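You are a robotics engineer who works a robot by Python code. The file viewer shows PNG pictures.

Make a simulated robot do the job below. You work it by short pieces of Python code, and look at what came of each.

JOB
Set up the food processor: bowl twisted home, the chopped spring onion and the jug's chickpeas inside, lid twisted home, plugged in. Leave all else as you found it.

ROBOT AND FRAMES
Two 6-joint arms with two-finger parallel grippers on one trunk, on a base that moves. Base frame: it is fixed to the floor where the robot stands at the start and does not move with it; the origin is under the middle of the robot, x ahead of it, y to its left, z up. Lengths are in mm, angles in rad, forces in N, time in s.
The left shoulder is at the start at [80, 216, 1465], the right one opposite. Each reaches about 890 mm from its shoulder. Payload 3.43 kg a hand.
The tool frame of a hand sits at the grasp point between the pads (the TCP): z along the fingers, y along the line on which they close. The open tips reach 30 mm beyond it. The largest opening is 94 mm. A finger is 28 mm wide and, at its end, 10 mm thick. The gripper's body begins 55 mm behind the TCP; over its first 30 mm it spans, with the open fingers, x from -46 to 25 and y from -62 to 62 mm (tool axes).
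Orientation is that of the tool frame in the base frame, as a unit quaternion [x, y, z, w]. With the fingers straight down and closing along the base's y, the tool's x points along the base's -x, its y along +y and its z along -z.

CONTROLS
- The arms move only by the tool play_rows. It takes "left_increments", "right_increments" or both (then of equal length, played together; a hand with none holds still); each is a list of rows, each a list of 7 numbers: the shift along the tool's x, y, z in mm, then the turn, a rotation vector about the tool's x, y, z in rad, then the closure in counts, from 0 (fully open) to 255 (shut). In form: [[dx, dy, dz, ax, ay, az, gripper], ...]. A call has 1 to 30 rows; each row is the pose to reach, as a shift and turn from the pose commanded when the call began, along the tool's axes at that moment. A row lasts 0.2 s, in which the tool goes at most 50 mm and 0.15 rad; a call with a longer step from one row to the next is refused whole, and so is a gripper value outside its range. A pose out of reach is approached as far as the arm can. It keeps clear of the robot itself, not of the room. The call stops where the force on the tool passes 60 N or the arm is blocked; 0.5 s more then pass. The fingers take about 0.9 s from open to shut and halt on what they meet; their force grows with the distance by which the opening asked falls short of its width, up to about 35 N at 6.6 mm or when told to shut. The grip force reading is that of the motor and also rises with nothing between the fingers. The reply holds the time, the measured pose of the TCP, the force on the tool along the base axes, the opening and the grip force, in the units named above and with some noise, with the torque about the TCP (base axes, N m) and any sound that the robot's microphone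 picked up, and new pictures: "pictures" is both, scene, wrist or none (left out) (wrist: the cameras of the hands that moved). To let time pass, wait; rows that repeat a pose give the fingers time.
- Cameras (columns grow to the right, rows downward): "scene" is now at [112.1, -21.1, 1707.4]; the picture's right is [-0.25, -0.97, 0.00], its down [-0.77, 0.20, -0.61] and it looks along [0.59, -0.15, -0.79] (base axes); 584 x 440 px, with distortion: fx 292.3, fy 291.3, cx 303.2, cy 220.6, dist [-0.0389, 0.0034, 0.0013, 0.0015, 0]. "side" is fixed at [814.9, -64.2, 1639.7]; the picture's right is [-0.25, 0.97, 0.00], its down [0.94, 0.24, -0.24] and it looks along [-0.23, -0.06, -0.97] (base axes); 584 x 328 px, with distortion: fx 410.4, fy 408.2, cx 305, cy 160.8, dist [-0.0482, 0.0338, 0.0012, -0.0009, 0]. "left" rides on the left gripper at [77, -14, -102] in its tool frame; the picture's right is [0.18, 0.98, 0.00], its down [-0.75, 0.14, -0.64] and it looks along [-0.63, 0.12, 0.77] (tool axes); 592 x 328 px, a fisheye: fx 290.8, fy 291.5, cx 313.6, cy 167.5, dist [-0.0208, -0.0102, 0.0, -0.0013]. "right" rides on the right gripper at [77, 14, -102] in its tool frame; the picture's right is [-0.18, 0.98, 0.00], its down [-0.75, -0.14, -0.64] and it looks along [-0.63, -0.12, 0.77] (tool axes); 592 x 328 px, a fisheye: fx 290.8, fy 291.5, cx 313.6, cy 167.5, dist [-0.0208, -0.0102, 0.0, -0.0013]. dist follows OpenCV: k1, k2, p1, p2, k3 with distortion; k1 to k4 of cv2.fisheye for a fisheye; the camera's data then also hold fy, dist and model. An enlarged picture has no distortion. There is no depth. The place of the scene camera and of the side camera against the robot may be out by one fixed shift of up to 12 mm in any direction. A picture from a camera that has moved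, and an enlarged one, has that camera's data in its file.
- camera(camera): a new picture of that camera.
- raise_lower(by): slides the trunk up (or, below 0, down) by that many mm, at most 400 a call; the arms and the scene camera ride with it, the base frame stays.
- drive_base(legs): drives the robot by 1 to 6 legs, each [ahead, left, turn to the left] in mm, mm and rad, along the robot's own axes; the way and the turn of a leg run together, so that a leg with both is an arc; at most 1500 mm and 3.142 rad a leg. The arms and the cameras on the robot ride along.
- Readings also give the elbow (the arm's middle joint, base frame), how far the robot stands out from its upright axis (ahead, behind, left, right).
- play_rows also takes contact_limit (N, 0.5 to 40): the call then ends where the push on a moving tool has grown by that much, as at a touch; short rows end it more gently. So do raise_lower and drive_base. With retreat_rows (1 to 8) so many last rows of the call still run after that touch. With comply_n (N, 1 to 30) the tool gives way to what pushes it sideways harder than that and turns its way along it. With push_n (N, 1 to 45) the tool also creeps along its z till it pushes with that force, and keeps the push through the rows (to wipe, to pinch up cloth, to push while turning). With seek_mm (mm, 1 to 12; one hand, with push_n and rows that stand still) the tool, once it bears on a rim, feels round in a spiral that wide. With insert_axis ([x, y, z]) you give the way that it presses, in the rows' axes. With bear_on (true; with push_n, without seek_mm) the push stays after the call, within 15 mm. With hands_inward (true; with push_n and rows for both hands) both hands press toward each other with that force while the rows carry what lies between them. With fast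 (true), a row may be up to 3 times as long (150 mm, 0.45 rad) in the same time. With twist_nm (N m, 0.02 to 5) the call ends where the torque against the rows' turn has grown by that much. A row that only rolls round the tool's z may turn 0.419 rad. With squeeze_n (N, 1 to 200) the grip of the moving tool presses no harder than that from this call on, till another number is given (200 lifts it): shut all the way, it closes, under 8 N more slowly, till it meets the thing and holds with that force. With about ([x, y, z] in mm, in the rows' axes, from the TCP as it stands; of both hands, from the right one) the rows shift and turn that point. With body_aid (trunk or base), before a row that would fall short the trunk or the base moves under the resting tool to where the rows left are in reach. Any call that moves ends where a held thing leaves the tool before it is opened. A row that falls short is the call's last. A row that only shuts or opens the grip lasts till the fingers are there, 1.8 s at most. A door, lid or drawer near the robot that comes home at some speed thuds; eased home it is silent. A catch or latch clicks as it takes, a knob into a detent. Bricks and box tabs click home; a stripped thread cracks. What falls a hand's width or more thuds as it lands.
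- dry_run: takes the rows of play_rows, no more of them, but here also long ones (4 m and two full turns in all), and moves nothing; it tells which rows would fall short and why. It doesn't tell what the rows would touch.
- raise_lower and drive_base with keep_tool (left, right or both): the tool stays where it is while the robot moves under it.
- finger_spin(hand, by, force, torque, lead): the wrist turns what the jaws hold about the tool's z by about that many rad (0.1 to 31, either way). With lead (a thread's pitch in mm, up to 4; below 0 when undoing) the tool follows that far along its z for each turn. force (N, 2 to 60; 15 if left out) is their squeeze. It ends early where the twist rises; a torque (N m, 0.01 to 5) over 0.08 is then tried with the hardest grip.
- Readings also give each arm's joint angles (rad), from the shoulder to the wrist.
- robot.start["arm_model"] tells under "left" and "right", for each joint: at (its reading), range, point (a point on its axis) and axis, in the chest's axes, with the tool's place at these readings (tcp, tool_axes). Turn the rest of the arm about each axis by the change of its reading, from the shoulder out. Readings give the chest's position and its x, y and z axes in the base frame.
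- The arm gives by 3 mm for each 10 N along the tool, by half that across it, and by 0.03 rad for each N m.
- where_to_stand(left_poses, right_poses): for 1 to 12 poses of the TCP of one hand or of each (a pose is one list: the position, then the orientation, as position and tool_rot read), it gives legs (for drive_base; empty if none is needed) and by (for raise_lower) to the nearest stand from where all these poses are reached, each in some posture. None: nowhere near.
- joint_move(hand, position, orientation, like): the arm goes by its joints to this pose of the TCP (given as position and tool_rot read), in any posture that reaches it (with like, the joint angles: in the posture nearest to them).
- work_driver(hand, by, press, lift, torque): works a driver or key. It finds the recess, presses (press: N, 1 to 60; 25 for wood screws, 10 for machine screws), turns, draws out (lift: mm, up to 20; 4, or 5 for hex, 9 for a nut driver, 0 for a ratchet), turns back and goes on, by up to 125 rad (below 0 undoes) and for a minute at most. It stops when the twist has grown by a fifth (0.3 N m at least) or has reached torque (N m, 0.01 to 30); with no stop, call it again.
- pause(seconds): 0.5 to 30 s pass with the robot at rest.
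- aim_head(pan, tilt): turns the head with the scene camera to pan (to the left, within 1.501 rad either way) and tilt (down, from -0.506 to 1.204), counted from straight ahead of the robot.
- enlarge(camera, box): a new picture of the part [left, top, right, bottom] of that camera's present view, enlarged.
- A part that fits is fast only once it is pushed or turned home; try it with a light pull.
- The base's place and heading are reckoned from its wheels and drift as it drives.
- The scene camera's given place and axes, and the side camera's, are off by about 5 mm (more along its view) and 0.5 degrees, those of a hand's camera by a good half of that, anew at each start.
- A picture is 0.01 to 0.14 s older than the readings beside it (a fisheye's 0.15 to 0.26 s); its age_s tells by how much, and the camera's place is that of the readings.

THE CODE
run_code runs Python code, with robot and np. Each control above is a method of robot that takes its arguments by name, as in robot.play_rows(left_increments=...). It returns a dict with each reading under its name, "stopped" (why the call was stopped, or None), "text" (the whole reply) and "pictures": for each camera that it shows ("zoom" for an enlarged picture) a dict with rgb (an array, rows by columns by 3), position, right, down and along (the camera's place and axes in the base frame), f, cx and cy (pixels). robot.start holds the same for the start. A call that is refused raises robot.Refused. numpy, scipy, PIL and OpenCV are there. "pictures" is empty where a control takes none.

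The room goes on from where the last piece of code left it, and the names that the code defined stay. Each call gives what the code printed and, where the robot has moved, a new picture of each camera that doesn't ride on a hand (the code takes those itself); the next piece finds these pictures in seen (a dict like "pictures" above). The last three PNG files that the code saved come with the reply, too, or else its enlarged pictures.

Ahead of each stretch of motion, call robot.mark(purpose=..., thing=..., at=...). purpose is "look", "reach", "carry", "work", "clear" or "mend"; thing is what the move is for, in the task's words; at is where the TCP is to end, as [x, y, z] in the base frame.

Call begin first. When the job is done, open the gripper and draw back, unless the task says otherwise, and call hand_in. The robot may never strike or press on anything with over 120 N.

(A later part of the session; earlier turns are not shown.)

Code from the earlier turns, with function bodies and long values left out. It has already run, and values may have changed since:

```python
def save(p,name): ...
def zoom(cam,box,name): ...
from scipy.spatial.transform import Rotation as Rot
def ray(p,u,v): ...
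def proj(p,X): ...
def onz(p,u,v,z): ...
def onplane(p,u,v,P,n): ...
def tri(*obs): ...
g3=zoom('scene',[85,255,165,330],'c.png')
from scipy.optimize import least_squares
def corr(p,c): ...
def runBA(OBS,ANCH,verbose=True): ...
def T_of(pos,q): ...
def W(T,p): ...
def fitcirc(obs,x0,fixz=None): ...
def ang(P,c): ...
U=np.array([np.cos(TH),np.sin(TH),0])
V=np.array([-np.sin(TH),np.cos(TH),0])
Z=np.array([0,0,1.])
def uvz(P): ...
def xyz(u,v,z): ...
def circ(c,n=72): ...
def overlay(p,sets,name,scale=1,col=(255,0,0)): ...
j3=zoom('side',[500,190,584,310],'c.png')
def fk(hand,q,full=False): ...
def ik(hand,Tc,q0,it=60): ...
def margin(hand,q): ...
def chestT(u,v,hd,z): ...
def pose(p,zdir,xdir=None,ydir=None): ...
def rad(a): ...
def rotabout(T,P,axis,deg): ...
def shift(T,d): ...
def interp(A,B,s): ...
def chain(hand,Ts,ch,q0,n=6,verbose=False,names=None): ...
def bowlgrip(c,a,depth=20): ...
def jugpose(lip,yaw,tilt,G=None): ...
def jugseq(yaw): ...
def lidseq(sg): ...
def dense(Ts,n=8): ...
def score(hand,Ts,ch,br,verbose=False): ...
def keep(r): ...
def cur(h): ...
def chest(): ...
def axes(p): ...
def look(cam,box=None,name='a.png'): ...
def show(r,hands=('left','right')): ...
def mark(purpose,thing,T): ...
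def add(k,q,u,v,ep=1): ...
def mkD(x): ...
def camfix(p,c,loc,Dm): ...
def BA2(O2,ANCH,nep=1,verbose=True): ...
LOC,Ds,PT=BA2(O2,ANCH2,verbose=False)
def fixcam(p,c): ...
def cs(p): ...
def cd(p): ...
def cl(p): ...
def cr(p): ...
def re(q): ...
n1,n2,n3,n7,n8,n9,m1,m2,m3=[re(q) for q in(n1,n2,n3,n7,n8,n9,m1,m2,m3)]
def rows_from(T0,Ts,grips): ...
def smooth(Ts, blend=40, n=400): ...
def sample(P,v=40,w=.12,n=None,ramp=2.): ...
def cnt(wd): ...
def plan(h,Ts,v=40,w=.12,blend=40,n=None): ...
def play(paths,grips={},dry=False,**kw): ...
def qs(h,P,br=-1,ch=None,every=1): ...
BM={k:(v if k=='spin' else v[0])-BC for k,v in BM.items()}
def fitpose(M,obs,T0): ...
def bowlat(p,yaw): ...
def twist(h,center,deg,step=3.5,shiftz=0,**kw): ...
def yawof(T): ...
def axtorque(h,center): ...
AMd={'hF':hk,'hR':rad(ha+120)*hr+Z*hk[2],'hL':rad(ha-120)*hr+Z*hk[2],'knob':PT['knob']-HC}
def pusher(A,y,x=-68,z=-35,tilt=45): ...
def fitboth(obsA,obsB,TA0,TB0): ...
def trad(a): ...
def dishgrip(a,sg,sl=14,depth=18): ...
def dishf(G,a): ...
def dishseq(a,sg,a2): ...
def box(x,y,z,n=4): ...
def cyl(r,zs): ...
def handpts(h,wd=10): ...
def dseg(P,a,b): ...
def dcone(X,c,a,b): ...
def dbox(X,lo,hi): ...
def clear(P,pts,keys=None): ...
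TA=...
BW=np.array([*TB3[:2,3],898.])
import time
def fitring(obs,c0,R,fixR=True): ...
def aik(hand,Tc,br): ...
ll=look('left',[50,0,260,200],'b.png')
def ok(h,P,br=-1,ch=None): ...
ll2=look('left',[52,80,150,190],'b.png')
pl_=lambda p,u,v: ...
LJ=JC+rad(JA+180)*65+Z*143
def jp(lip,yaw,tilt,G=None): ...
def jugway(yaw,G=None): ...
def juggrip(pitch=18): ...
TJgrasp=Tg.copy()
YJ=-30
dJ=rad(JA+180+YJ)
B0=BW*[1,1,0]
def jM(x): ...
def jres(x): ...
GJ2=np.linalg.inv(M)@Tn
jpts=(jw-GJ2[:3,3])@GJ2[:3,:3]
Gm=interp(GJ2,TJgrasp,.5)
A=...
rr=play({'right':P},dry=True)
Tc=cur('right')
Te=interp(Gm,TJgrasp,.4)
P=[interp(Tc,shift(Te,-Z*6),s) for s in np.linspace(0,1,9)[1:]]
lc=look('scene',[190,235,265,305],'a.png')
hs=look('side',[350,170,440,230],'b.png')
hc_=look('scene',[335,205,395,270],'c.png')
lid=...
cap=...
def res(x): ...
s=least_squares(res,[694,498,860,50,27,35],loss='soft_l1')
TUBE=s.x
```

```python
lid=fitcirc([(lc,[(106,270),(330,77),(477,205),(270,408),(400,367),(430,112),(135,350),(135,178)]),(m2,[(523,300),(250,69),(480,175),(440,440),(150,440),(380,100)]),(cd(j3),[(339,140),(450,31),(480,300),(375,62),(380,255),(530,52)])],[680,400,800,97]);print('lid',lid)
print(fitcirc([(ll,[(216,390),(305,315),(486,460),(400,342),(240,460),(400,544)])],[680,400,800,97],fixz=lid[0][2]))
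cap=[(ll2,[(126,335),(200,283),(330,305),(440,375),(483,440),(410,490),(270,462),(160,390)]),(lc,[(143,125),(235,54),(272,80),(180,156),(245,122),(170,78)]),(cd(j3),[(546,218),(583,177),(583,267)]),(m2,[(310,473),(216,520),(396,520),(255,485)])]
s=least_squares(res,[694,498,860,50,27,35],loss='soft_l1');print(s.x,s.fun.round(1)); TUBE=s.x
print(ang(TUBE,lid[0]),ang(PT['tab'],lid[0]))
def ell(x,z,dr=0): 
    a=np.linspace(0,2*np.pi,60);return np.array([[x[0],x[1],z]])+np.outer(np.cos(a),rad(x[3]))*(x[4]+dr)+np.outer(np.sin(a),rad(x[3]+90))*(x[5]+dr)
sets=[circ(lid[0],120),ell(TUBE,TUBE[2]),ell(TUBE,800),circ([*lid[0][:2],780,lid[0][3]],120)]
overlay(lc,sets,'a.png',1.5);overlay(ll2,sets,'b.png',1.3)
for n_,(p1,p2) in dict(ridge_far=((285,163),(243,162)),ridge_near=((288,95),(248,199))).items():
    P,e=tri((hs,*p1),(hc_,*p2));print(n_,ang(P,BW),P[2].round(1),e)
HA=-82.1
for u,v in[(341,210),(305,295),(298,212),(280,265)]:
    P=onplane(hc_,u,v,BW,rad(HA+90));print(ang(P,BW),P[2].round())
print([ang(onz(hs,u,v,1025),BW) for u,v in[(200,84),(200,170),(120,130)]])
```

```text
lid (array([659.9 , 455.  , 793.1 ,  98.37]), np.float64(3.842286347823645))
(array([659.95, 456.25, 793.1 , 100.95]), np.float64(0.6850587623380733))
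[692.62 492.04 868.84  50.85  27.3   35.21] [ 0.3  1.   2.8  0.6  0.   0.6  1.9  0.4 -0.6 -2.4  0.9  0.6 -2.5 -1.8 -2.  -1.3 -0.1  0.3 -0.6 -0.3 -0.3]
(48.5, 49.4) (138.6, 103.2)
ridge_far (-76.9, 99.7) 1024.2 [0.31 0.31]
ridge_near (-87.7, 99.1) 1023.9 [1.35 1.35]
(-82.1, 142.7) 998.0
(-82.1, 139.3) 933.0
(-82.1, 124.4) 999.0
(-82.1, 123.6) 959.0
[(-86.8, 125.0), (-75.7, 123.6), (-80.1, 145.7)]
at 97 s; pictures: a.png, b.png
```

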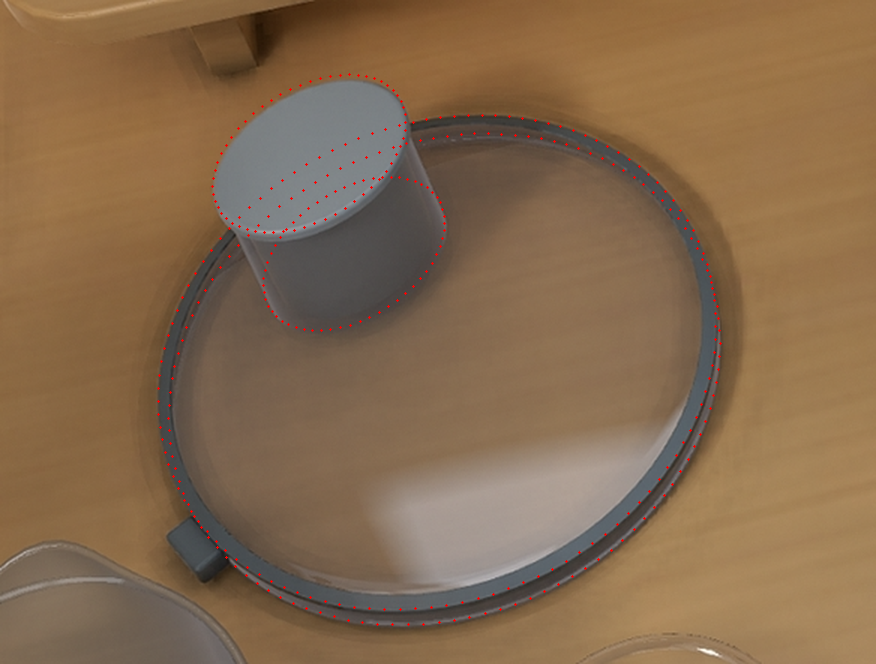

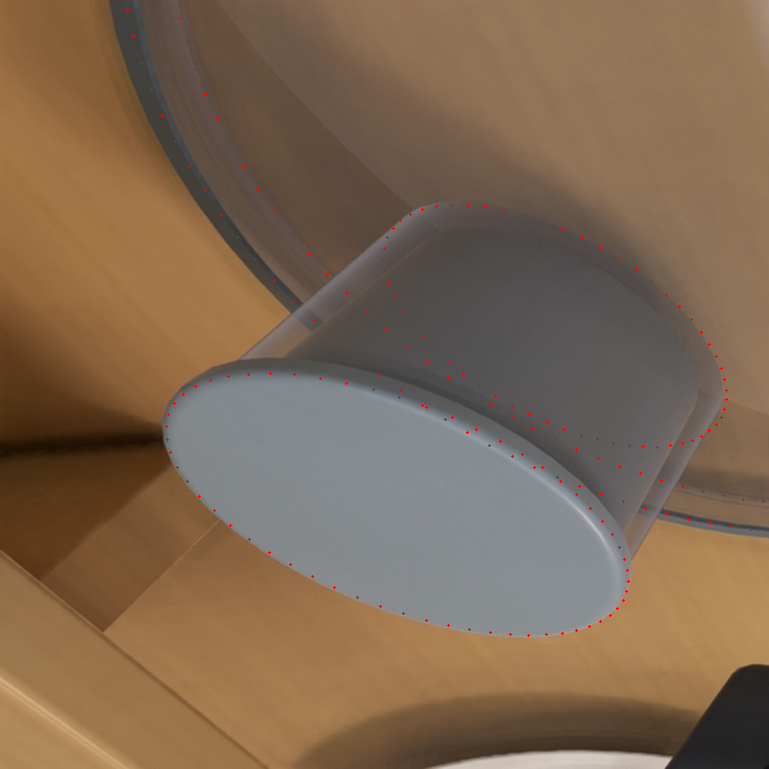

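```python
rH=rad(-82.2); pH=np.radians(50); zH=-rH*np.cos(pH)-Z*np.sin(pH)
GH=pose(BW*[1,1,0]+rH*134+Z*975-zH*5,zH,xdir=rH)
WH=shift(GH,-zH*70+rH*15)
chH=shift(chest(),Z*(1505-chest()[2,3]))
qs('right',[WH,GH],ch=chH);print(clear([WH,GH],handpts('right',50),['bowl','base','wall','hdl']))
dzT=1505-chest()[2,3]; W0=shift(WH,-Z*dzT)
Tc=cur('right')
m2_=shift(Tc,-Tc[:3,2]*150+U*3); m3_=interp(Tc,W0,.5); m3_[:3,3]=xyz(500,-60,955); m4_=interp(Tc,W0,.9); m4_[:3,3]=xyz(535,-240,975)
PR=[Tc,Tc]+sample(smooth([Tc,shift(Tc,-Tc[:3,2]*60),m2_,m3_,m4_,W0],[10,40,60,60]),45,.13)
print(ok('right',PR),clear(PR[4:],handpts('right',32)))
print('dip',clear([shift(W0,-Z*d) for d in range(-70,100,10)],handpts('right',50),['bowl','base','wall','hdl','table']))
LC=np.array([660.3,455.5,780.]); TC=np.array([693.,492.5,867.]); LA=49.
GL=pose(TC-Z*19,-Z,ydir=rad(LA+180))
preL=shift(GL,Z*(90+62))
PL=plan('left',[preL],v=40,w=.1)
print(ok('left',PL),clear(PL,handpts('left',76)),clear([GL],handpts('left',76),['shelf']))
qs('left',[shift(GL,Z*62),GL],ch=shift(chest(),-Z*90))
play({'left':[cur('left')]*6+PL,'right':PR},dry=True)
```

```text
[ 649. -265. 1032.] [ 0.63  0.43  0.    1.25  0.67 -1.94 -1.85] 0 0.06
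[ 660. -206.  979.] [ 0.51  0.37  0.    1.18  0.67 -1.77 -1.85] 0 0.24
{'bowl': (18, 1), 'base': (49, 1), 'wall': (95, 0), 'hdl': (0, 1)}
right rows 20 margin -0.119 over 0
False {'bowl': (45, 7), 'base': (27, 3), 'jug': (26, 0), 'shelf': (209, 15), 'table': (46, 0), 'wall': (95, 15), 'toaster': (239, 15), 'dish': (47, 0), 'hdl': (31, 15)}
dip {'bowl': (72, 0), 'base': (50, 13), 'wall': (95, 0), 'hdl': (31, 0), 'table': (64, 16)}
left rows 11 margin 0.161 over 0
True {'bowl': (192, 10), 'base': (182, 10), 'jug': (60, 4), 'shelf': (88, 10), 'table': (188, 0), 'wall': (710, 10), 'toaster': (266, 10), 'dish': (202, 8), 'hdl': (353, 10)} {'shelf': (12, 0)}
[813. 250. 910.] [-0.14  0.76  0.    0.93 -0.   -1.69  2.25] 0 0.31
[813. 250. 848.] [-0.14  0.8   0.    0.67 -0.   -1.47  2.25] 0 0.54
dry 20 right hand would fall short: row 14, 15, 16, 17, 18 (row 14: joint 5 at its end (1 is at the shoulder); short by 25.0 mm and 0.035 rad; another posture of the arm reaches the last pose; with body_aid the robot looks for a place from which the rows are in reach)
at 97 s; pictures: scene, side
```

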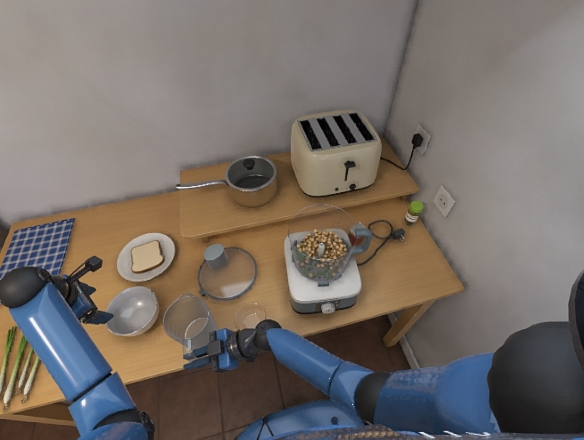

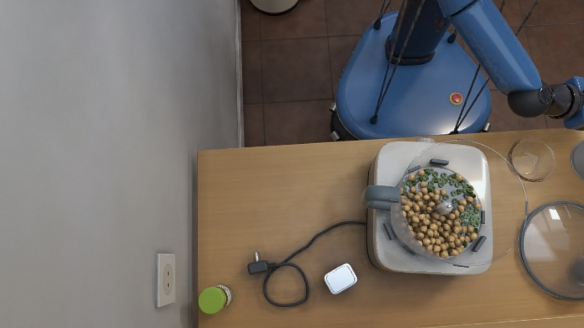

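```python
WH=shift(GH,-zH*50+rH*28); W0=shift(WH,-Z*dzT)
m4_=rotabout(interp(Tc,W0,.8),Tc[:3,3],V,-14); m4_[:3,3]=xyz(540,-255,945)
m3_[:3,3]=xyz(497,-70,945)
PR=[Tc,Tc]+sample(smooth([Tc,shift(Tc,-Tc[:3,2]*60),m2_,m3_,m4_,W0],[10,40,60,60]),45,.13)
g=ok('right',PR);print(clear(PR[4:],handpts('right',32)))
print('dip',clear([shift(W0,-Z*d) for d in range(-70,100,10)],handpts('right',50),['bowl','base','wall','hdl','table']))
PLL=[cur('left')]*7+PL
rr=play({'left':PLL,'right':PR},dry=True)
if g and 'every row' in rr['text']:
    mark('clear','empty jug',W0)
    r=play({'left':PLL,'right':PR},{'left':cnt(78),'right':[cnt(24),cnt(29)]+[cnt(29)]*10+list(np.linspace(cnt(33),cnt(48),4))})
    mark('reach','lid',GL)
    r=keep(robot.raise_lower(by=-90));show(r)
    time.sleep(.3)
    a=look('left',[130,0,500,260],None)
    overlay(a,[circ([*LC[:2],794,99],120),ell([*TC,LA,27,35],867),ell([*TC,LA,27,35],800)],'a.png',1.4)
```

```text
right rows 20 margin -0.008 over 0
{'bowl': (50, 7), 'base': (20, 10), 'jug': (26, 0), 'shelf': (206, 15), 'table': (46, 0), 'wall': (92, 13), 'toaster': (239, 15), 'dish': (48, 0), 'hdl': (32, 15)}
dip {'bowl': (74, 0), 'base': (50, 11), 'wall': (95, 0), 'hdl': (32, 0), 'table': (49, 16)}
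dry 20 every row is in reach
at 97 s; pictures: scene, side
```

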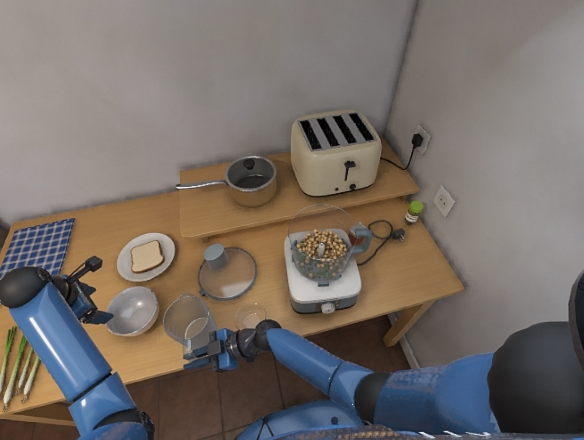

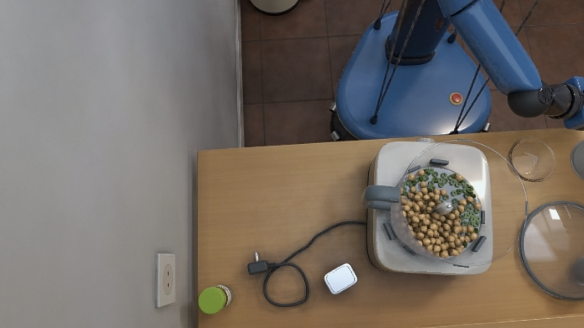

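```python
m4_=rotabout(interp(Tc,W0,.8),Tc[:3,3],V,-21); m4_[:3,3]=xyz(530,-262,947)
PR=[Tc,Tc]+sample(smooth([Tc,shift(Tc,-Tc[:3,2]*60),m2_,m3_,m4_,W0],[10,40,60,60]),45,.13)
g=ok('right',PR);print(clear(PR[4:],handpts('right',32)))
rr=play({'left':PLL,'right':PR},dry=True)
if g and 'every row' in rr['text']:
    mark('clear','empty jug',W0)
    r=play({'left':PLL,'right':PR},{'left':cnt(78),'right':[cnt(24),cnt(29)]+[cnt(29)]*12+list(np.linspace(cnt(33),cnt(48),4))})
    mark('reach','lid',GL)
    r=keep(robot.raise_lower(by=-90));show(r)
    time.sleep(.3)
    a=look('left',[130,0,500,260],None)
    overlay(a,[circ([*LC[:2],794,99],120),ell([*TC,LA,27,35],867),ell([*TC,LA,27,35],800)],'a.png',1.4)
```

```text
right rows 20 margin 0.003 over 0
{'bowl': (51, 6), 'base': (25, 9), 'jug': (28, 0), 'shelf': (206, 15), 'table': (47, 0), 'wall': (88, 12), 'toaster': (239, 15), 'dish': (49, 0), 'hdl': (32, 15)}
dry 20 every row is in reach
t 102.2 stopped None
left uvz [ 811.1  248.6 1002.1] F [-0.2, -0.4, -0.1] M [0.02, -0.01, -0.03] w 77.5 g 0.1 q [-0.136, 0.763, 0.0, 0.934, 0.002, -1.696, 2.246]
right uvz [ 653.9 -263.7  948.8] F [-0.8, 0.0, 0.4] M [0.02, -0.04, -0.01] w 48.1 g 0.1 q [0.616, 0.452, 0.0, 1.162, 0.654, -1.894, -1.89]
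chest z 1439.6 ["left joints allow a turn about the tool's z of: [5.236, -0.698]", "right joints allow a turn about the tool's z of: [4.887, -1.047]"]
t 103.8 stopped None
left uvz [811.  249.8 911.3] F [0.2, -0.8, 0.0] M [-0.01, 0.02, 0.0] w 77.5 g 0.1 q [-0.136, 0.763, 0.0, 0.935, 0.002, -1.698, 2.246]
right uvz [ 653.9 -264.3  860.7] F [-0.7, -0.2, 0.0] M [0.02, 0.03, -0.02] w 48.1 g 0.1 q [0.616, 0.45, 0.0, 1.166, 0.654, -1.895, -1.89]
chest z 1349.4 []
at 104 s; pictures: scene, side, a.png
```

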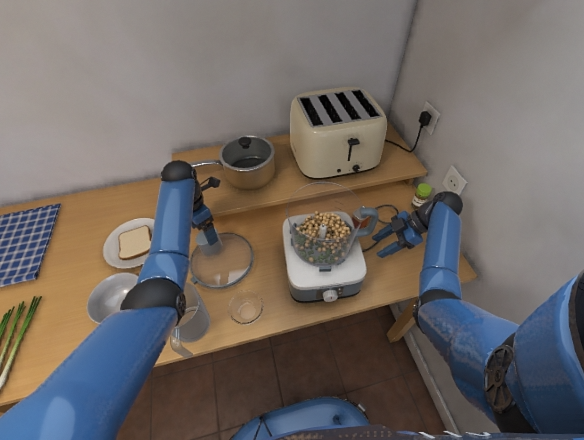

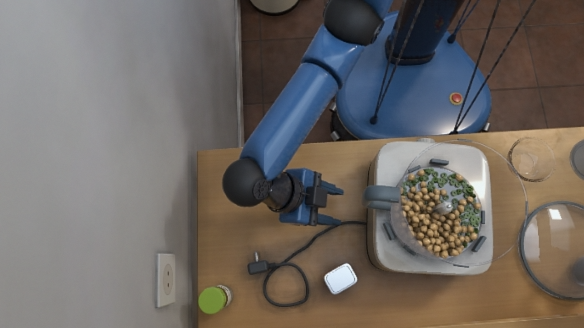

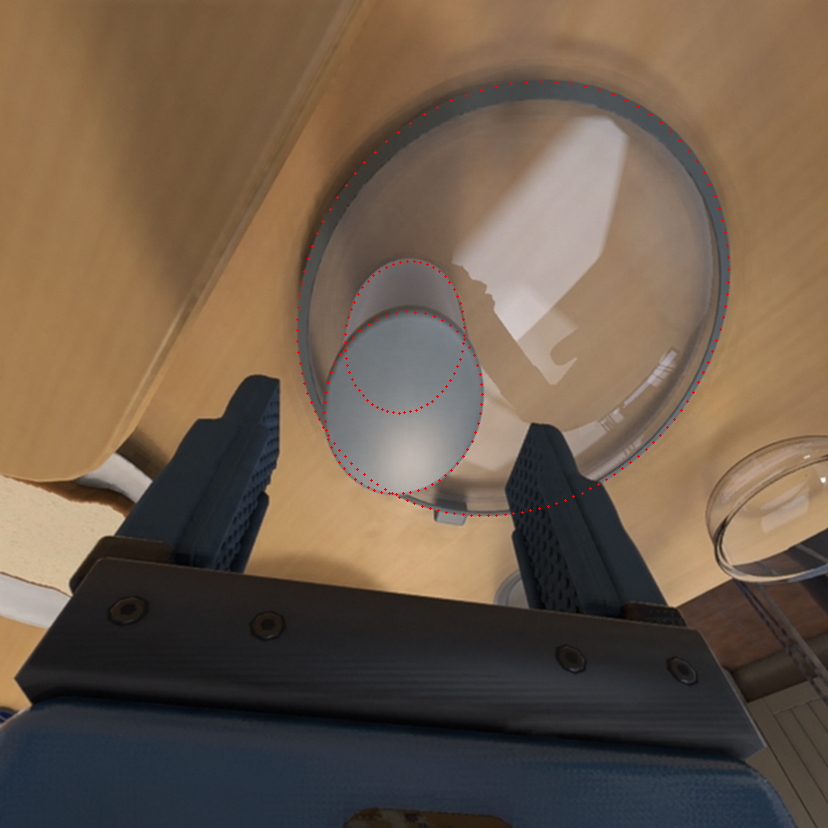

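```python
P=plan('left',[GL],v=24)
r=play({'left':P+[GL]*3},{'left':[cnt(71)]*len(P)+[255]*3})
print((np.linalg.inv(GL)@cur('left'))[:3,3]); TLgrasp=cur('left')
time.sleep(.3)
a=look('left',[130,0,500,260],None)
overlay(a,[circ([*LC[:2],794,99],120),ell([*TC,LA,27,35],867),ell([*TC,LA,27,35],800)],'a.png',1.4)
```

```text
t 106.8 stopped None
left uvz [812.6 249.5 847.7] F [0.2, 0.0, -0.4] M [0.01, -0.04, 0.05] w 52.5 g 35.0 q [-0.136, 0.812, 0.0, 0.642, 0.002, -1.456, 2.255]
chest z 1349.4 ["left joints allow a turn about the tool's z of: [5.236, -0.698]"]
[0.43 0.22 0.3 ]
at 107 s; pictures: scene, side, a.png
```

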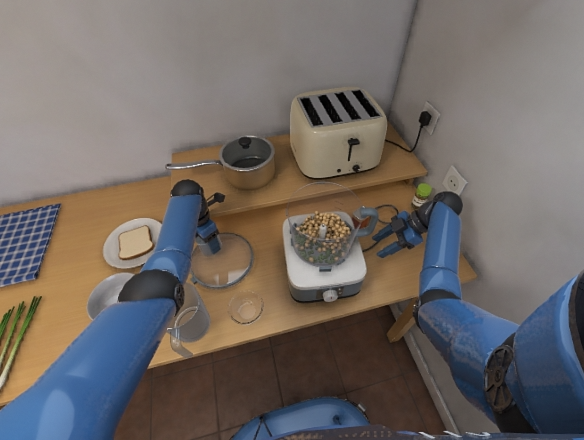

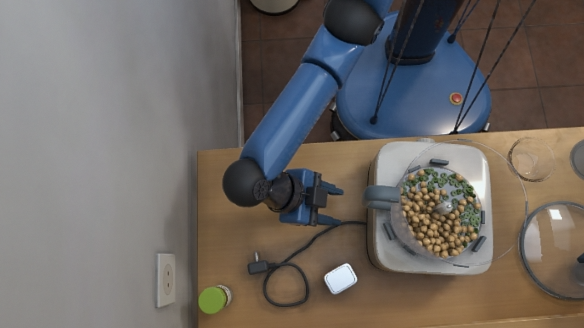

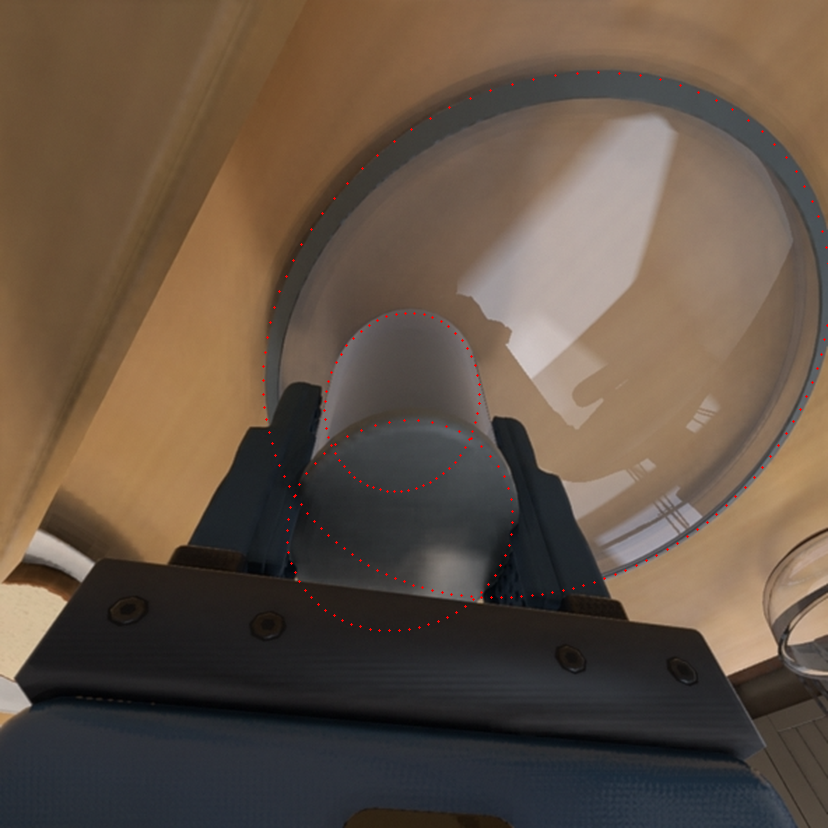

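```python
def lidat(c,yaw,G=None):
    G=TLgrasp if G is None else G
    return shift(rotabout(G,LC,Z,yaw),np.array(c)-LC)
YH=(-82.2-138.8)   # yaw that puts the tab over the handle
mark('carry','lid',lidat(BW+Z*132,YH+38))
r=play({'left':plan('left',[shift(TLgrasp,Z*15-U*3),shift(TLgrasp,Z*45-U*20-V*12)],v=22,blend=10)})
if r['left_width']>50:
    r=keep(robot.raise_lower(by=156));show(r)
time.sleep(.3)
a=look('left',[130,0,500,260],None); M=cur('left')@np.linalg.inv(TLgrasp)
tf=lambda M,X:np.array(X)@M[:3,:3].T+M[:3,3]
overlay(a,[tf(M,circ([*LC[:2],794,99],120)),tf(M,ell([*TC,LA,27,35],867))],'a.png',1.4)
```

```text
t 108.2 stopped None
left uvz [792.4 236.8 892.7] F [0.7, 0.2, -1.3] M [0.04, -0.01, 0.0] w 52.5 g 34.5 q [-0.162, 0.691, 0.0, 1.011, 0.0, -1.702, 2.281]
chest z 1349.4 ["left joints allow a turn about the tool's z of: [5.236, -0.698]"]
t 110.7 stopped None
left uvz [ 790.9  238.1 1048.3] F [0.1, 0.8, -0.4] M [0.06, -0.01, -0.01] w 52.5 g 34.3 q [-0.162, 0.691, 0.0, 1.014, 0.0, -1.705, 2.281]
right uvz [ 653.6 -263.7 1014.5] F [0.1, -0.4, 0.5] M [-0.03, 0.0, 0.01] w 48.1 g 0.2 q [0.616, 0.45, 0.0, 1.168, 0.654, -1.895, -1.89]
chest z 1505.5 []
at 111 s; pictures: scene, side, a.png
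```

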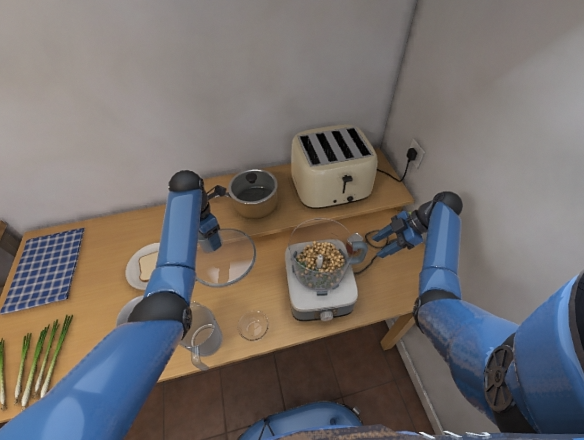

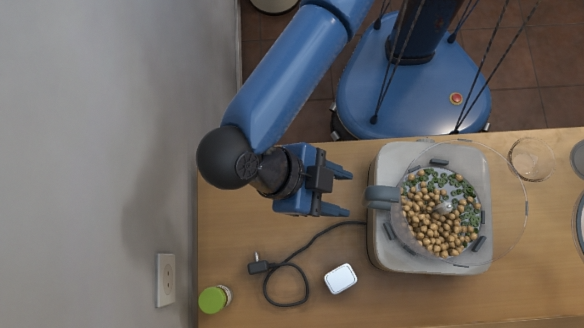

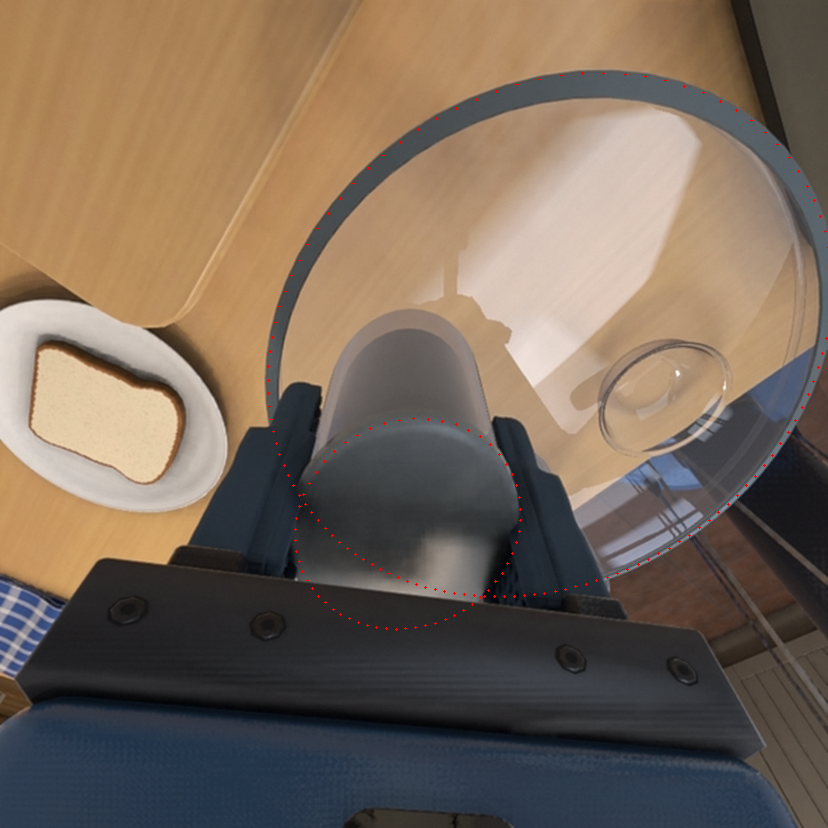

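```python
a=look('right',[200,20,440,230],None)
tH=rad(-82.2+90)
overlay(a,[[BW*[1,1,0]+rH*134+tH*s_+Z*z for z in range(945,1010,4)] for s_ in(-12,12)]+[circ([*BW[:2],1042,93],120)],'a.png',1.4)
YE=YH+38
def lidpath(y0,y1,cs_):
    return cs_
c0=W(cur('left')@np.linalg.inv(TLgrasp),LC); cE=BW*[1,1,0]+Z*1060
way=[c0,xyz(752,170,1045),xyz(735,120,1064),cE]
cp=smooth([shift(np.eye(4),p) for p in way],40); cp=np.array([T[:3,3] for T in cp]); s_=np.r_[0,np.cumsum(np.linalg.norm(np.diff(cp,axis=0),axis=1))]; s_/=s_[-1]
Pd=[lidat(p,YE*t) for p,t in zip(cp,s_)]
PL=sample(Pd,40,.14)
lw=np.concatenate([circ([*LC[:2],z,100],37) for z in(780,797)]+[[LC+rad(138.8)*113]]);lpts=(lw-TLgrasp[:3,3])@TLgrasp[:3,:3]
print(ok('left',PL),clear(PL,lpts,['bowl','shelf','toaster','jug']));qs('left',PL,every=3)
qs('left',[lidat(BW+Z*132,y) for y in(YE,YH,YH-10)])
play({'left':PL},dry=True)
```

```text
left rows 25 margin 0.143 over 0
True {'bowl': (18, 23), 'shelf': (104, 0), 'toaster': (135, 18), 'jug': (67, 0)}
[ 792.  235. 1051.] [-0.17  0.7   0.    1.01  0.   -1.71  2.25] 0 0.3
[ 799.  195. 1083.] [-0.23  0.76  0.    0.99  0.   -1.75  1.93] 0 0.25
[ 795.  145. 1114.] [-0.31  0.81  0.    1.   -0.   -1.81  1.6 ] 0 0.2
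[ 773.   89. 1128.] [-0.41  0.81  0.    1.03 -0.   -1.85  1.28] 0 0.16
[ 745.   36. 1131.] [-0.51  0.81  0.    1.04 -0.   -1.86  0.96] 0 0.15
[ 714.   -9. 1130.] [-0.6   0.8   0.    1.05 -0.   -1.86  0.64] 0 0.15
[ 684.  -47. 1129.] [-0.68  0.8   0.    1.07 -0.   -1.86  0.3 ] 0 0.14
[ 656.  -76. 1128.] [-0.75  0.79  0.    1.07 -0.01 -1.86 -0.05] 0 0.14
[ 641.  -93. 1128.] [-0.79  0.79  0.    1.07 -0.   -1.86 -0.29] 0 0.15
[ 641.  -93. 1098.] [-0.79  0.78  0.    1.   -0.   -1.78 -0.29] 0 0.23
[ 637.  -61. 1098.] [-0.76  0.69  0.    1.17 -0.   -1.85 -0.99] 0 0.15
[ 639.  -53. 1098.] [-0.74  0.67  0.    1.2  -0.   -1.86 -1.17] 0 0.14
dry 25 left hand would fall short: row 24, 25 (row 24: joint 6 at its end (1 is at the shoulder); short by 6.0 mm and 3.019 rad; another posture of the arm reaches the last pose; with body_aid the robot looks for a place from which the rows are in reach)
at 111 s; pictures: scene, side, a.png
```

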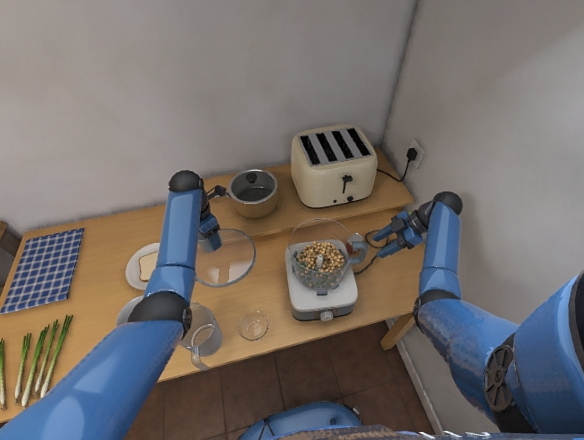

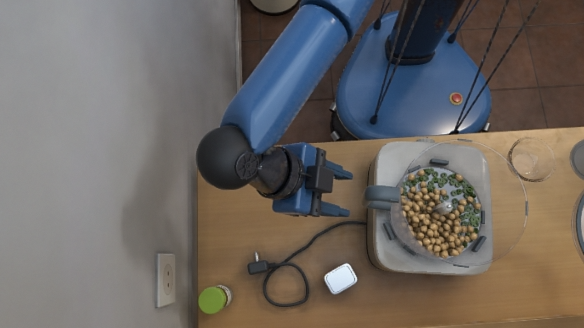

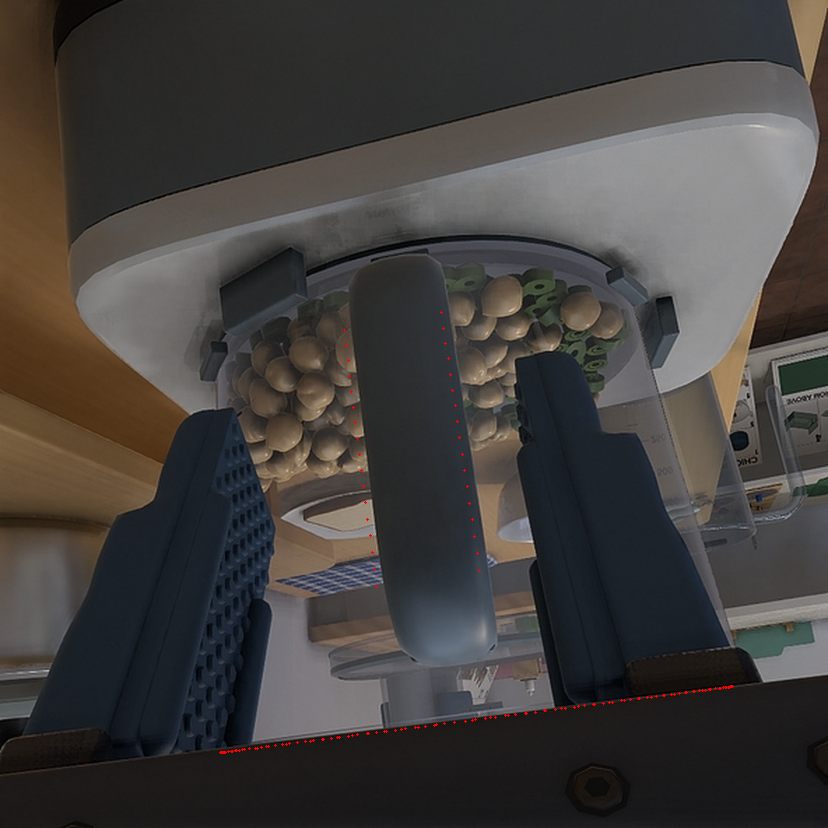

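```python
def rows_from(T0,Ts,grips):
    Ti=np.linalg.inv(T0); out=[]; pv=np.zeros(3)
    for T,g in zip(Ts,grips):
        M=Ti@T; rv=Rot.from_matrix(M[:3,:3]).as_rotvec(); n_=np.linalg.norm(rv)
        if n_>1:
            alt=rv*(1-2*np.pi/n_)
            if np.linalg.norm(alt-pv)<np.linalg.norm(rv-pv): rv=alt
        pv=rv; out.append([*M[:3,3],*rv,g])
    return [[round(float(x),4) for x in r] for r in out]
GH2=shift(GH,-tH*2.5)
PR=plan('right',[shift(GH2,-zH*30+rH*5),GH2],v=14,blend=15)
nR=len(PR); PR=[cur('right')]*4+PR
gR=[cnt(48)]*(len(PR)+1)+[cnt(38),cnt(30),255]
rr=play({'left':PL,'right':PR},dry=True)
if 'every row' in rr['text']:
    r=play({'left':PL,'right':PR},{'right':gR})
    time.sleep(.3)
    a=look('left',[130,0,560,260],'a.png'); b=look('side',[345,110,565,300],'b.png'); c=look('scene',[265,185,385,310],'c.png')
```

```text
dry 25 every row is in reach
t 116.0 stopped None
left uvz [ 644.6  -94.2 1129.1] F [-0.2, 0.4, -1.0] M [-0.05, 0.05, 0.02] w 52.5 g 34.3 q [-0.785, 0.805, 0.0, 1.054, 0.0, -1.859, -0.295]
right uvz [ 660.  -205.8  980.1] F [1.4, 0.1, -0.7] M [-0.01, 0.03, -0.04] w 18.8 g 35.2 q [0.513, 0.361, 0.0, 1.197, 0.668, -1.77, -1.845]
chest z 1505.6 ["left joints allow a turn about the tool's z of: [2.618, -3.142]", "right joints allow a turn about the tool's z of: [4.712, -1.047]"]
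at 116 s; pictures: scene, side, a.png, b.png, c.png
```

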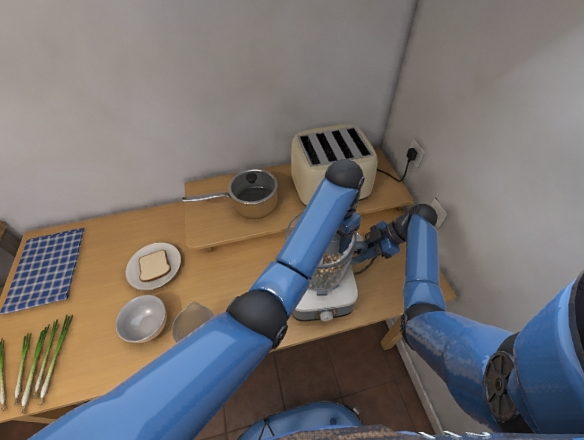

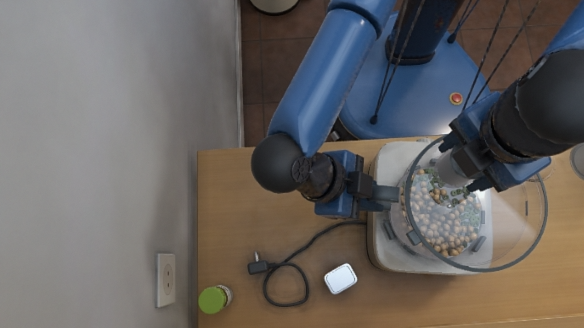

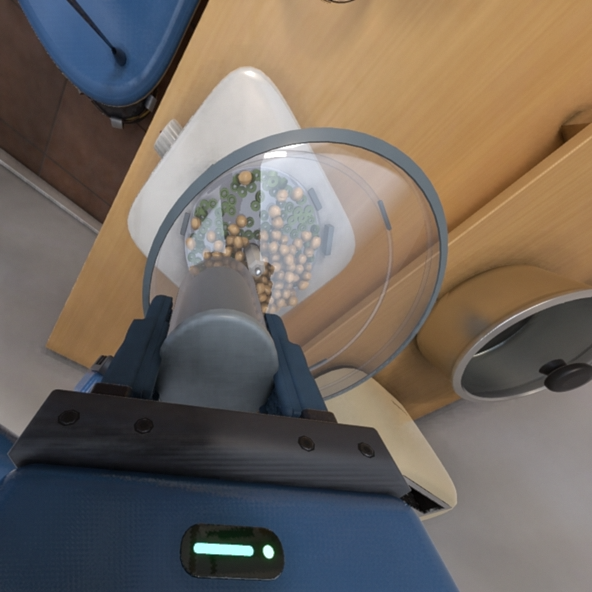

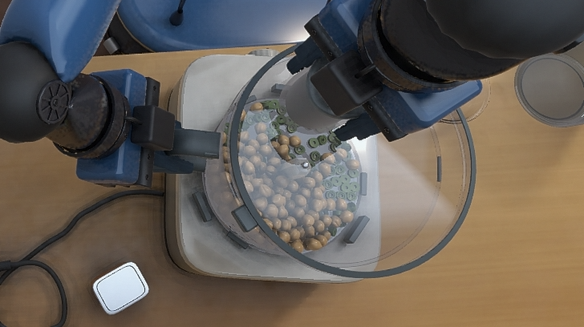

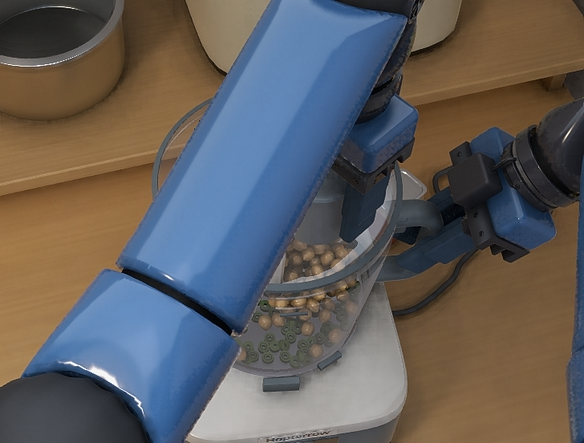

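```python
a=look('left',[215,0,520,230],None); b=look('side',[392,125,560,285],None)
M=cur('left')@np.linalg.inv(TLgrasp); print('lid centre',W(M,LC)-BW,yawof(M))
sets=[tf(M,circ([*LC[:2],794,99.3],120)),circ([*BW[:2],1042,93],120)]
overlay(a,sets,'a.png',1.6);overlay(b,sets,'b.png',2)
```

```text
lid centre [  3.58  -0.44 163.18] [  0.3    0.26 176.81]
at 116 s; pictures: a.png, b.png
```

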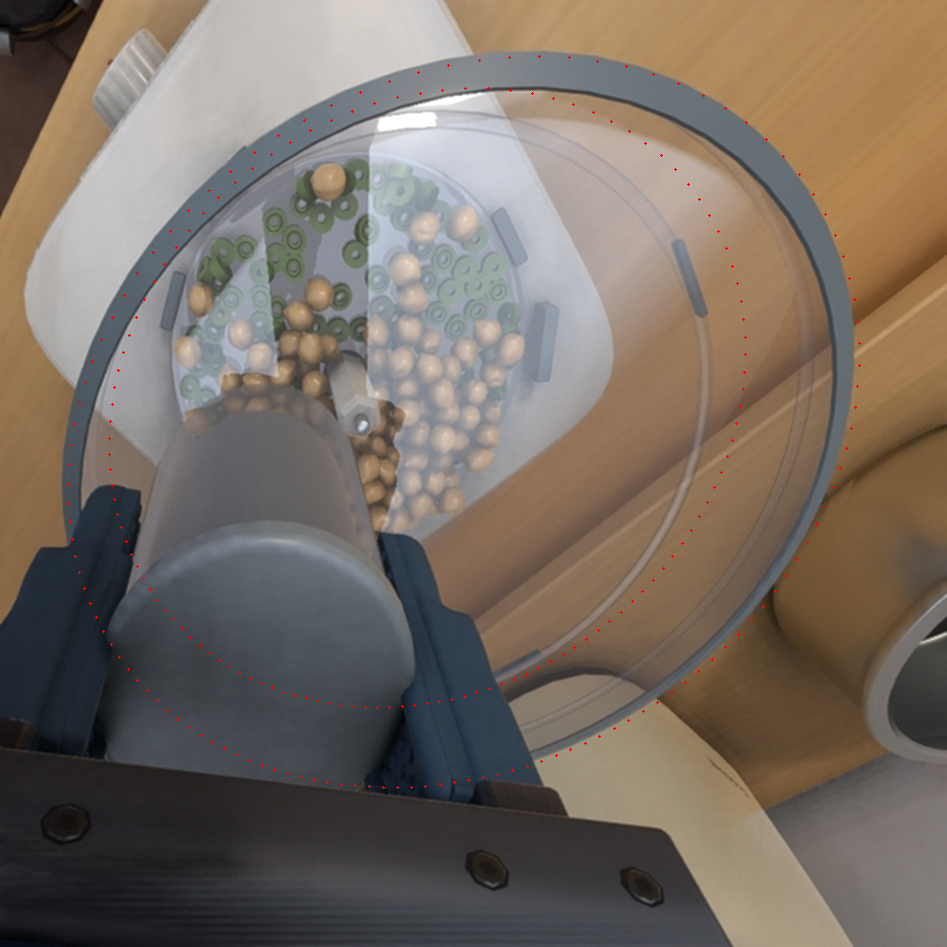

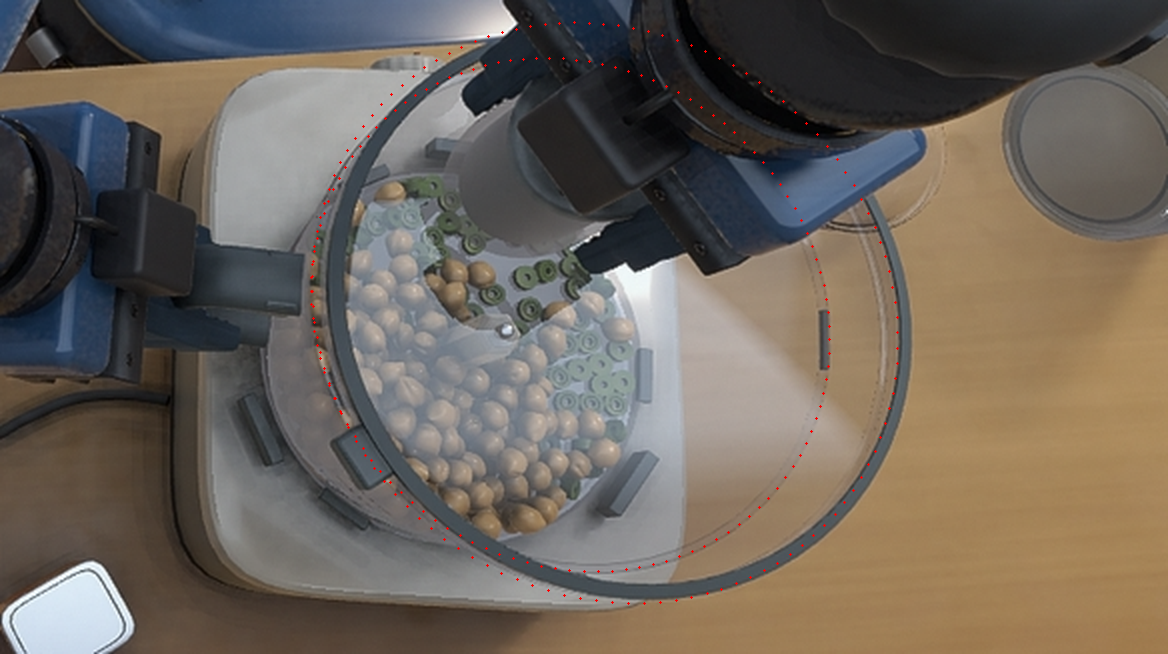

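```python
TBh=np.eye(4);TBh[:3,3]=BW;TBh=rotabout(TBh,BW,Z,-34.84)
oa=[('spin',362,423),('r133',690,278),('r42',518,664),('l132',510,237),('l-107',173,300)]
for k,u,v in oa: print(k,(proj(a,W(TBh,BM[k]))[0]*1.6).round(),(u,v))
print('hookL',proj(a,W(TA,AMd['hL']))*1.6,(547,342),'knob',proj(a,W(TA,AMd['knob']))*1.6)
ob=[('spin',507,330),('r133',824,340),('l132',645,376),('l13',345,508)]
for k,u,v in ob: print(k,(proj(b,W(TBh,BM[k]))[0]*2).round(),(u,v))
for k in('spin','r133','l132'):
    pa=[x for x in oa if x[0]==k][0];pb=[x for x in ob if x[0]==k][0]
    print(k,tri((a,pa[1]/1.6,pa[2]/1.6),(b,pb[1]/2,pb[2]/2)),W(TBh,BM[k]))
print(a['position'],cur('left')[:3,3],a['f'],a['cx'],a['cy'],BM['r133'])
c=look('scene',[300,215,380,275],'c.png'); d=look('right',None,'b.png')
```

```text
spin [384. 417.] (362, 423)
r133 [727. 259.] (690, 278)
r42 [542. 658.] (518, 664)
l132 [530. 227.] (510, 237)
l-107 [186. 297.] (173, 300)
hookL [[566.72 336.63]] (547, 342) knob [[127.07  62.72]]
spin [508. 329.] (507, 330)
r133 [826. 340.] (824, 340)
l132 [645. 375.] (645, 376)
l13 [346. 510.] (345, 508)
spin (array([671.61, 143.61, 979.69]), array([4.04, 4.04])) [672.62 148.31 977.49]
r133 (array([ 661.36,  236.15, 1038.59]), array([3.67, 3.67])) [ 660.98  241.17 1038.07]
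l132 (array([662.1 , 226.66, 910.21]), array([3.95, 3.95])) [662.3  231.58 907.82]
[ 575.18  156.94 1230.45] [ 641.59  113.01 1129.1 ] 403.3 164.0 414.5 [-62.84  69.88 140.07]
at 116 s; pictures: c.png, b.png
```

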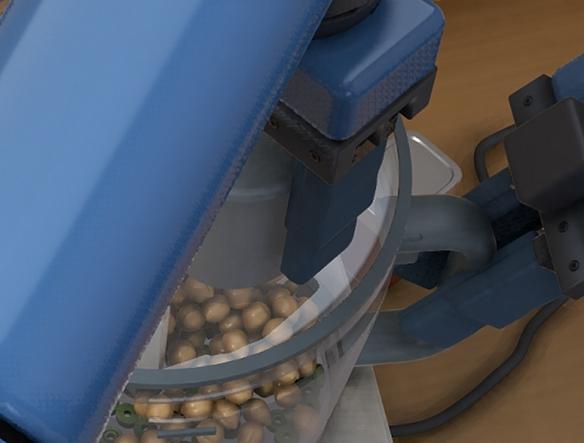

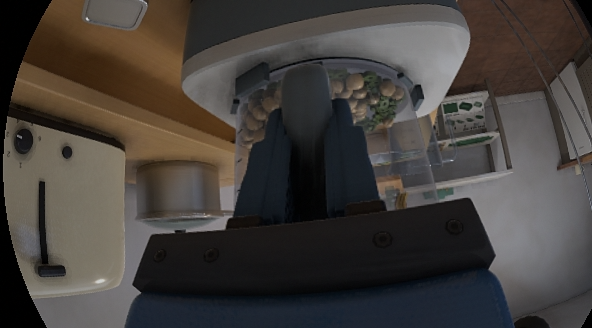

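```python
def movecam(p,M):
    q=dict(p);q['position']=W(M,p['position'])
    for k in('right','down','along'): q[k]=M[:3,:3]@p[k]
    return q
def smallT(x,piv):
    S_=np.eye(4);S_[:3,:3]=Rot.from_rotvec(np.radians(x[3:6])).as_matrix();S_[:3,3]=piv-S_[:3,:3]@piv+x[:3];return S_
ringA=np.array([(63,480),(100,335),(245,148),(400,70),(535,51),(700,95),(815,205),(853,350),(828,490),(745,620),(600,730)])/1.6
ringB=np.array([(328,300),(345,190),(420,85),(365,440),(480,552),(640,599),(780,560),(885,450),(911,330),(890,225)])/2
Tn=cur('left');Mn=Tn@np.linalg.inv(TLgrasp)
def lres(x):
    E=smallT(x[:6],Tn[:3,3]);pa=movecam(a,E);o=[]
    for k,u,v in oa: o+=list(proj(pa,W(TBh,BM[k]))[0]-np.array([u,v])/1.6)
    o+=list(proj(pa,W(TA,AMd['hL']))[0]-np.array([547,342])/1.6)
    M=E@shift(Mn,x[6:9]);c_=W(M,[*LC[:2],794]);n_=M[:3,2]
    o+=[2*(np.linalg.norm(onplane(pa,u,v,c_,n_)-c_)-x[9]) for u,v in ringA]+[2*(np.linalg.norm(onplane(b,u,v,c_,n_)-c_)-x[9]) for u,v in ringB]
    return o+list(x[:3]/8)+list(x[3:6]/.6)+list(x[6:9]/2)+[(x[9]-99.3)/1]
s=least_squares(lres,np.r_[np.zeros(9),99.3]);print(s.x,s.fun.round(1))
Mt=smallT(s.x[:6],Tn[:3,3])@shift(Mn,s.x[6:9]);print('true lid',W(Mt,LC)-BW,Mt[:3,2]*57.3,yawof(Mt))
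```

```text
[ 0.92  4.34 -0.15  0.86 -0.37  0.94 -1.89 -1.21  0.41 98.6 ] [ 2.3  0.3  5.2 -2.4  1.4 -0.7 -0.   0.6 -2.1  1.1 -0.8  2.5 -0.5 -1.9  0.6  0.7  0.9  0.5  1.1  1.2  2.5  1.6 -0.9 -0.3 -0.9 -1.2  4.1  1.1 -0.9 -4.6 -3.1
 -1.2  0.8  0.1  0.5 -0.   1.4 -0.6  1.6 -0.9 -0.6  0.2 -0.7]
true lid [  2.5    4.23 164.16] [-0.17 -0.69 57.3 ] [ -0.25  -1.08 177.75]
at 116 s; pictures: none, as the robot has not moved
```

```python
for z in(1073,1075,1078): 
    f_=fitcirc([(b,ringB)],[*BW[:2],z,99],fixz=z);print(z,f_[0][:2]-BW[:2],f_[0][3],f_[1])
print(fitcirc([(cd(j3),[(339,140),(450,31),(480,300),(375,62),(380,255),(530,52)])],[*LC[:2],794,99],fixz=794))
rb=np.array([(826,335),(790,455),(700,540),(600,567),(810,245),(316,300),(345,405),(335,200)])/2
print('rim',fitcirc([(b,rb)],[*BW[:2],1042,93],fixz=1041),BW)
print('tab',ang(onz(b,360/2,458/2,1075),BW+[2,4,0]))
```

```text
1073 [1.61 4.81] 99.12412503703447 2.0064321464222132
1075 [2.11 4.06] 98.7686930000399 1.9992370324273026
1078 [2.88 2.94] 98.23554489436147 1.9884452562833843
(array([660.69, 458.18, 794.  ,  99.68]), np.float64(2.723406705632925))
rim (array([ 671.74,  148.54, 1041.  ,   91.5 ]), np.float64(1.0274111438869369)) [672.64 147.92 898.  ]
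tab (-45.2, 105.5)
at 116 s; pictures: none, as the robot has not moved
```

```python
LinT=np.linalg.inv(Tn)@Mt          # lid-model transform in the reported tool frame
cB=BW+np.array([-.5,.3,0])
cl_=W(Mt,LC); T1=shift(rotabout(Tn,cl_,[1,0,0],-.45),[cB[0]-cl_[0],cB[1]-cl_[1],0])
P=[shift(interp(Tn,T1,min(1,k/2)),-Z*d) for k,d in enumerate([4,9,14,18,21,24,27,30,33,36,39,41],1)]
r=play({'left':P},contact_limit=6)
Mx=cur('left')@LinT;print(W(Mx,LC)-BW,W(Mx,LC)[2],Mx[:3,2]*57.3);show(r,['right'])
time.sleep(.3)
a=look('left',[215,0,520,230],'a.png'); b=look('side',[392,125,560,285],'b.png'); c=look('scene',[300,215,380,275],'c.png')
```

```text
t 118.6 stopped stopped in row 11 (left hand): the force on the tool changed by as much as was asked; the commanded pose now lies on the row's line, as far along as the tool got
left uvz [ 640.5  -97.7 1097.2] F [2.7, -0.1, -1.7] M [-0.05, -0.05, -0.1] w 52.5 g 34.4 q [-0.794, 0.789, 0.0, 0.986, -0.003, -1.775, -0.286]
chest z 1505.6 ["left joints allow a turn about the tool's z of: [2.618, -3.142]", "stopped in row 11 (left hand): the force on the tool changed by as much as was asked; the commanded pose now lies on the row's line, as far along as the tool got"]
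[ -0.32  -0.08 132.43] 1030.4278392579688 [-0.15 -0.95 57.29]
t 118.6 stopped stopped in row 11 (left hand): the force on the tool changed by as much as was asked; the commanded pose now lies on the row's line, as far along as the tool got
right uvz [ 659.9 -205.8  980.1] F [0.5, 1.3, 0.8] M [-0.06, -0.15, -0.06] w 18.8 g 35.2 q [0.513, 0.361, 0.0, 1.199, 0.668, -1.772, -1.843]
chest z 1505.6 ["left joints allow a turn about the tool's z of: [2.618, -3.142]", "stopped in row 11 (left hand): the force on the tool changed by as much as was asked; the commanded pose now lies on the row's line, as far along as the tool got"]
at 119 s; pictures: scene, side, a.png, b.png, c.png
```

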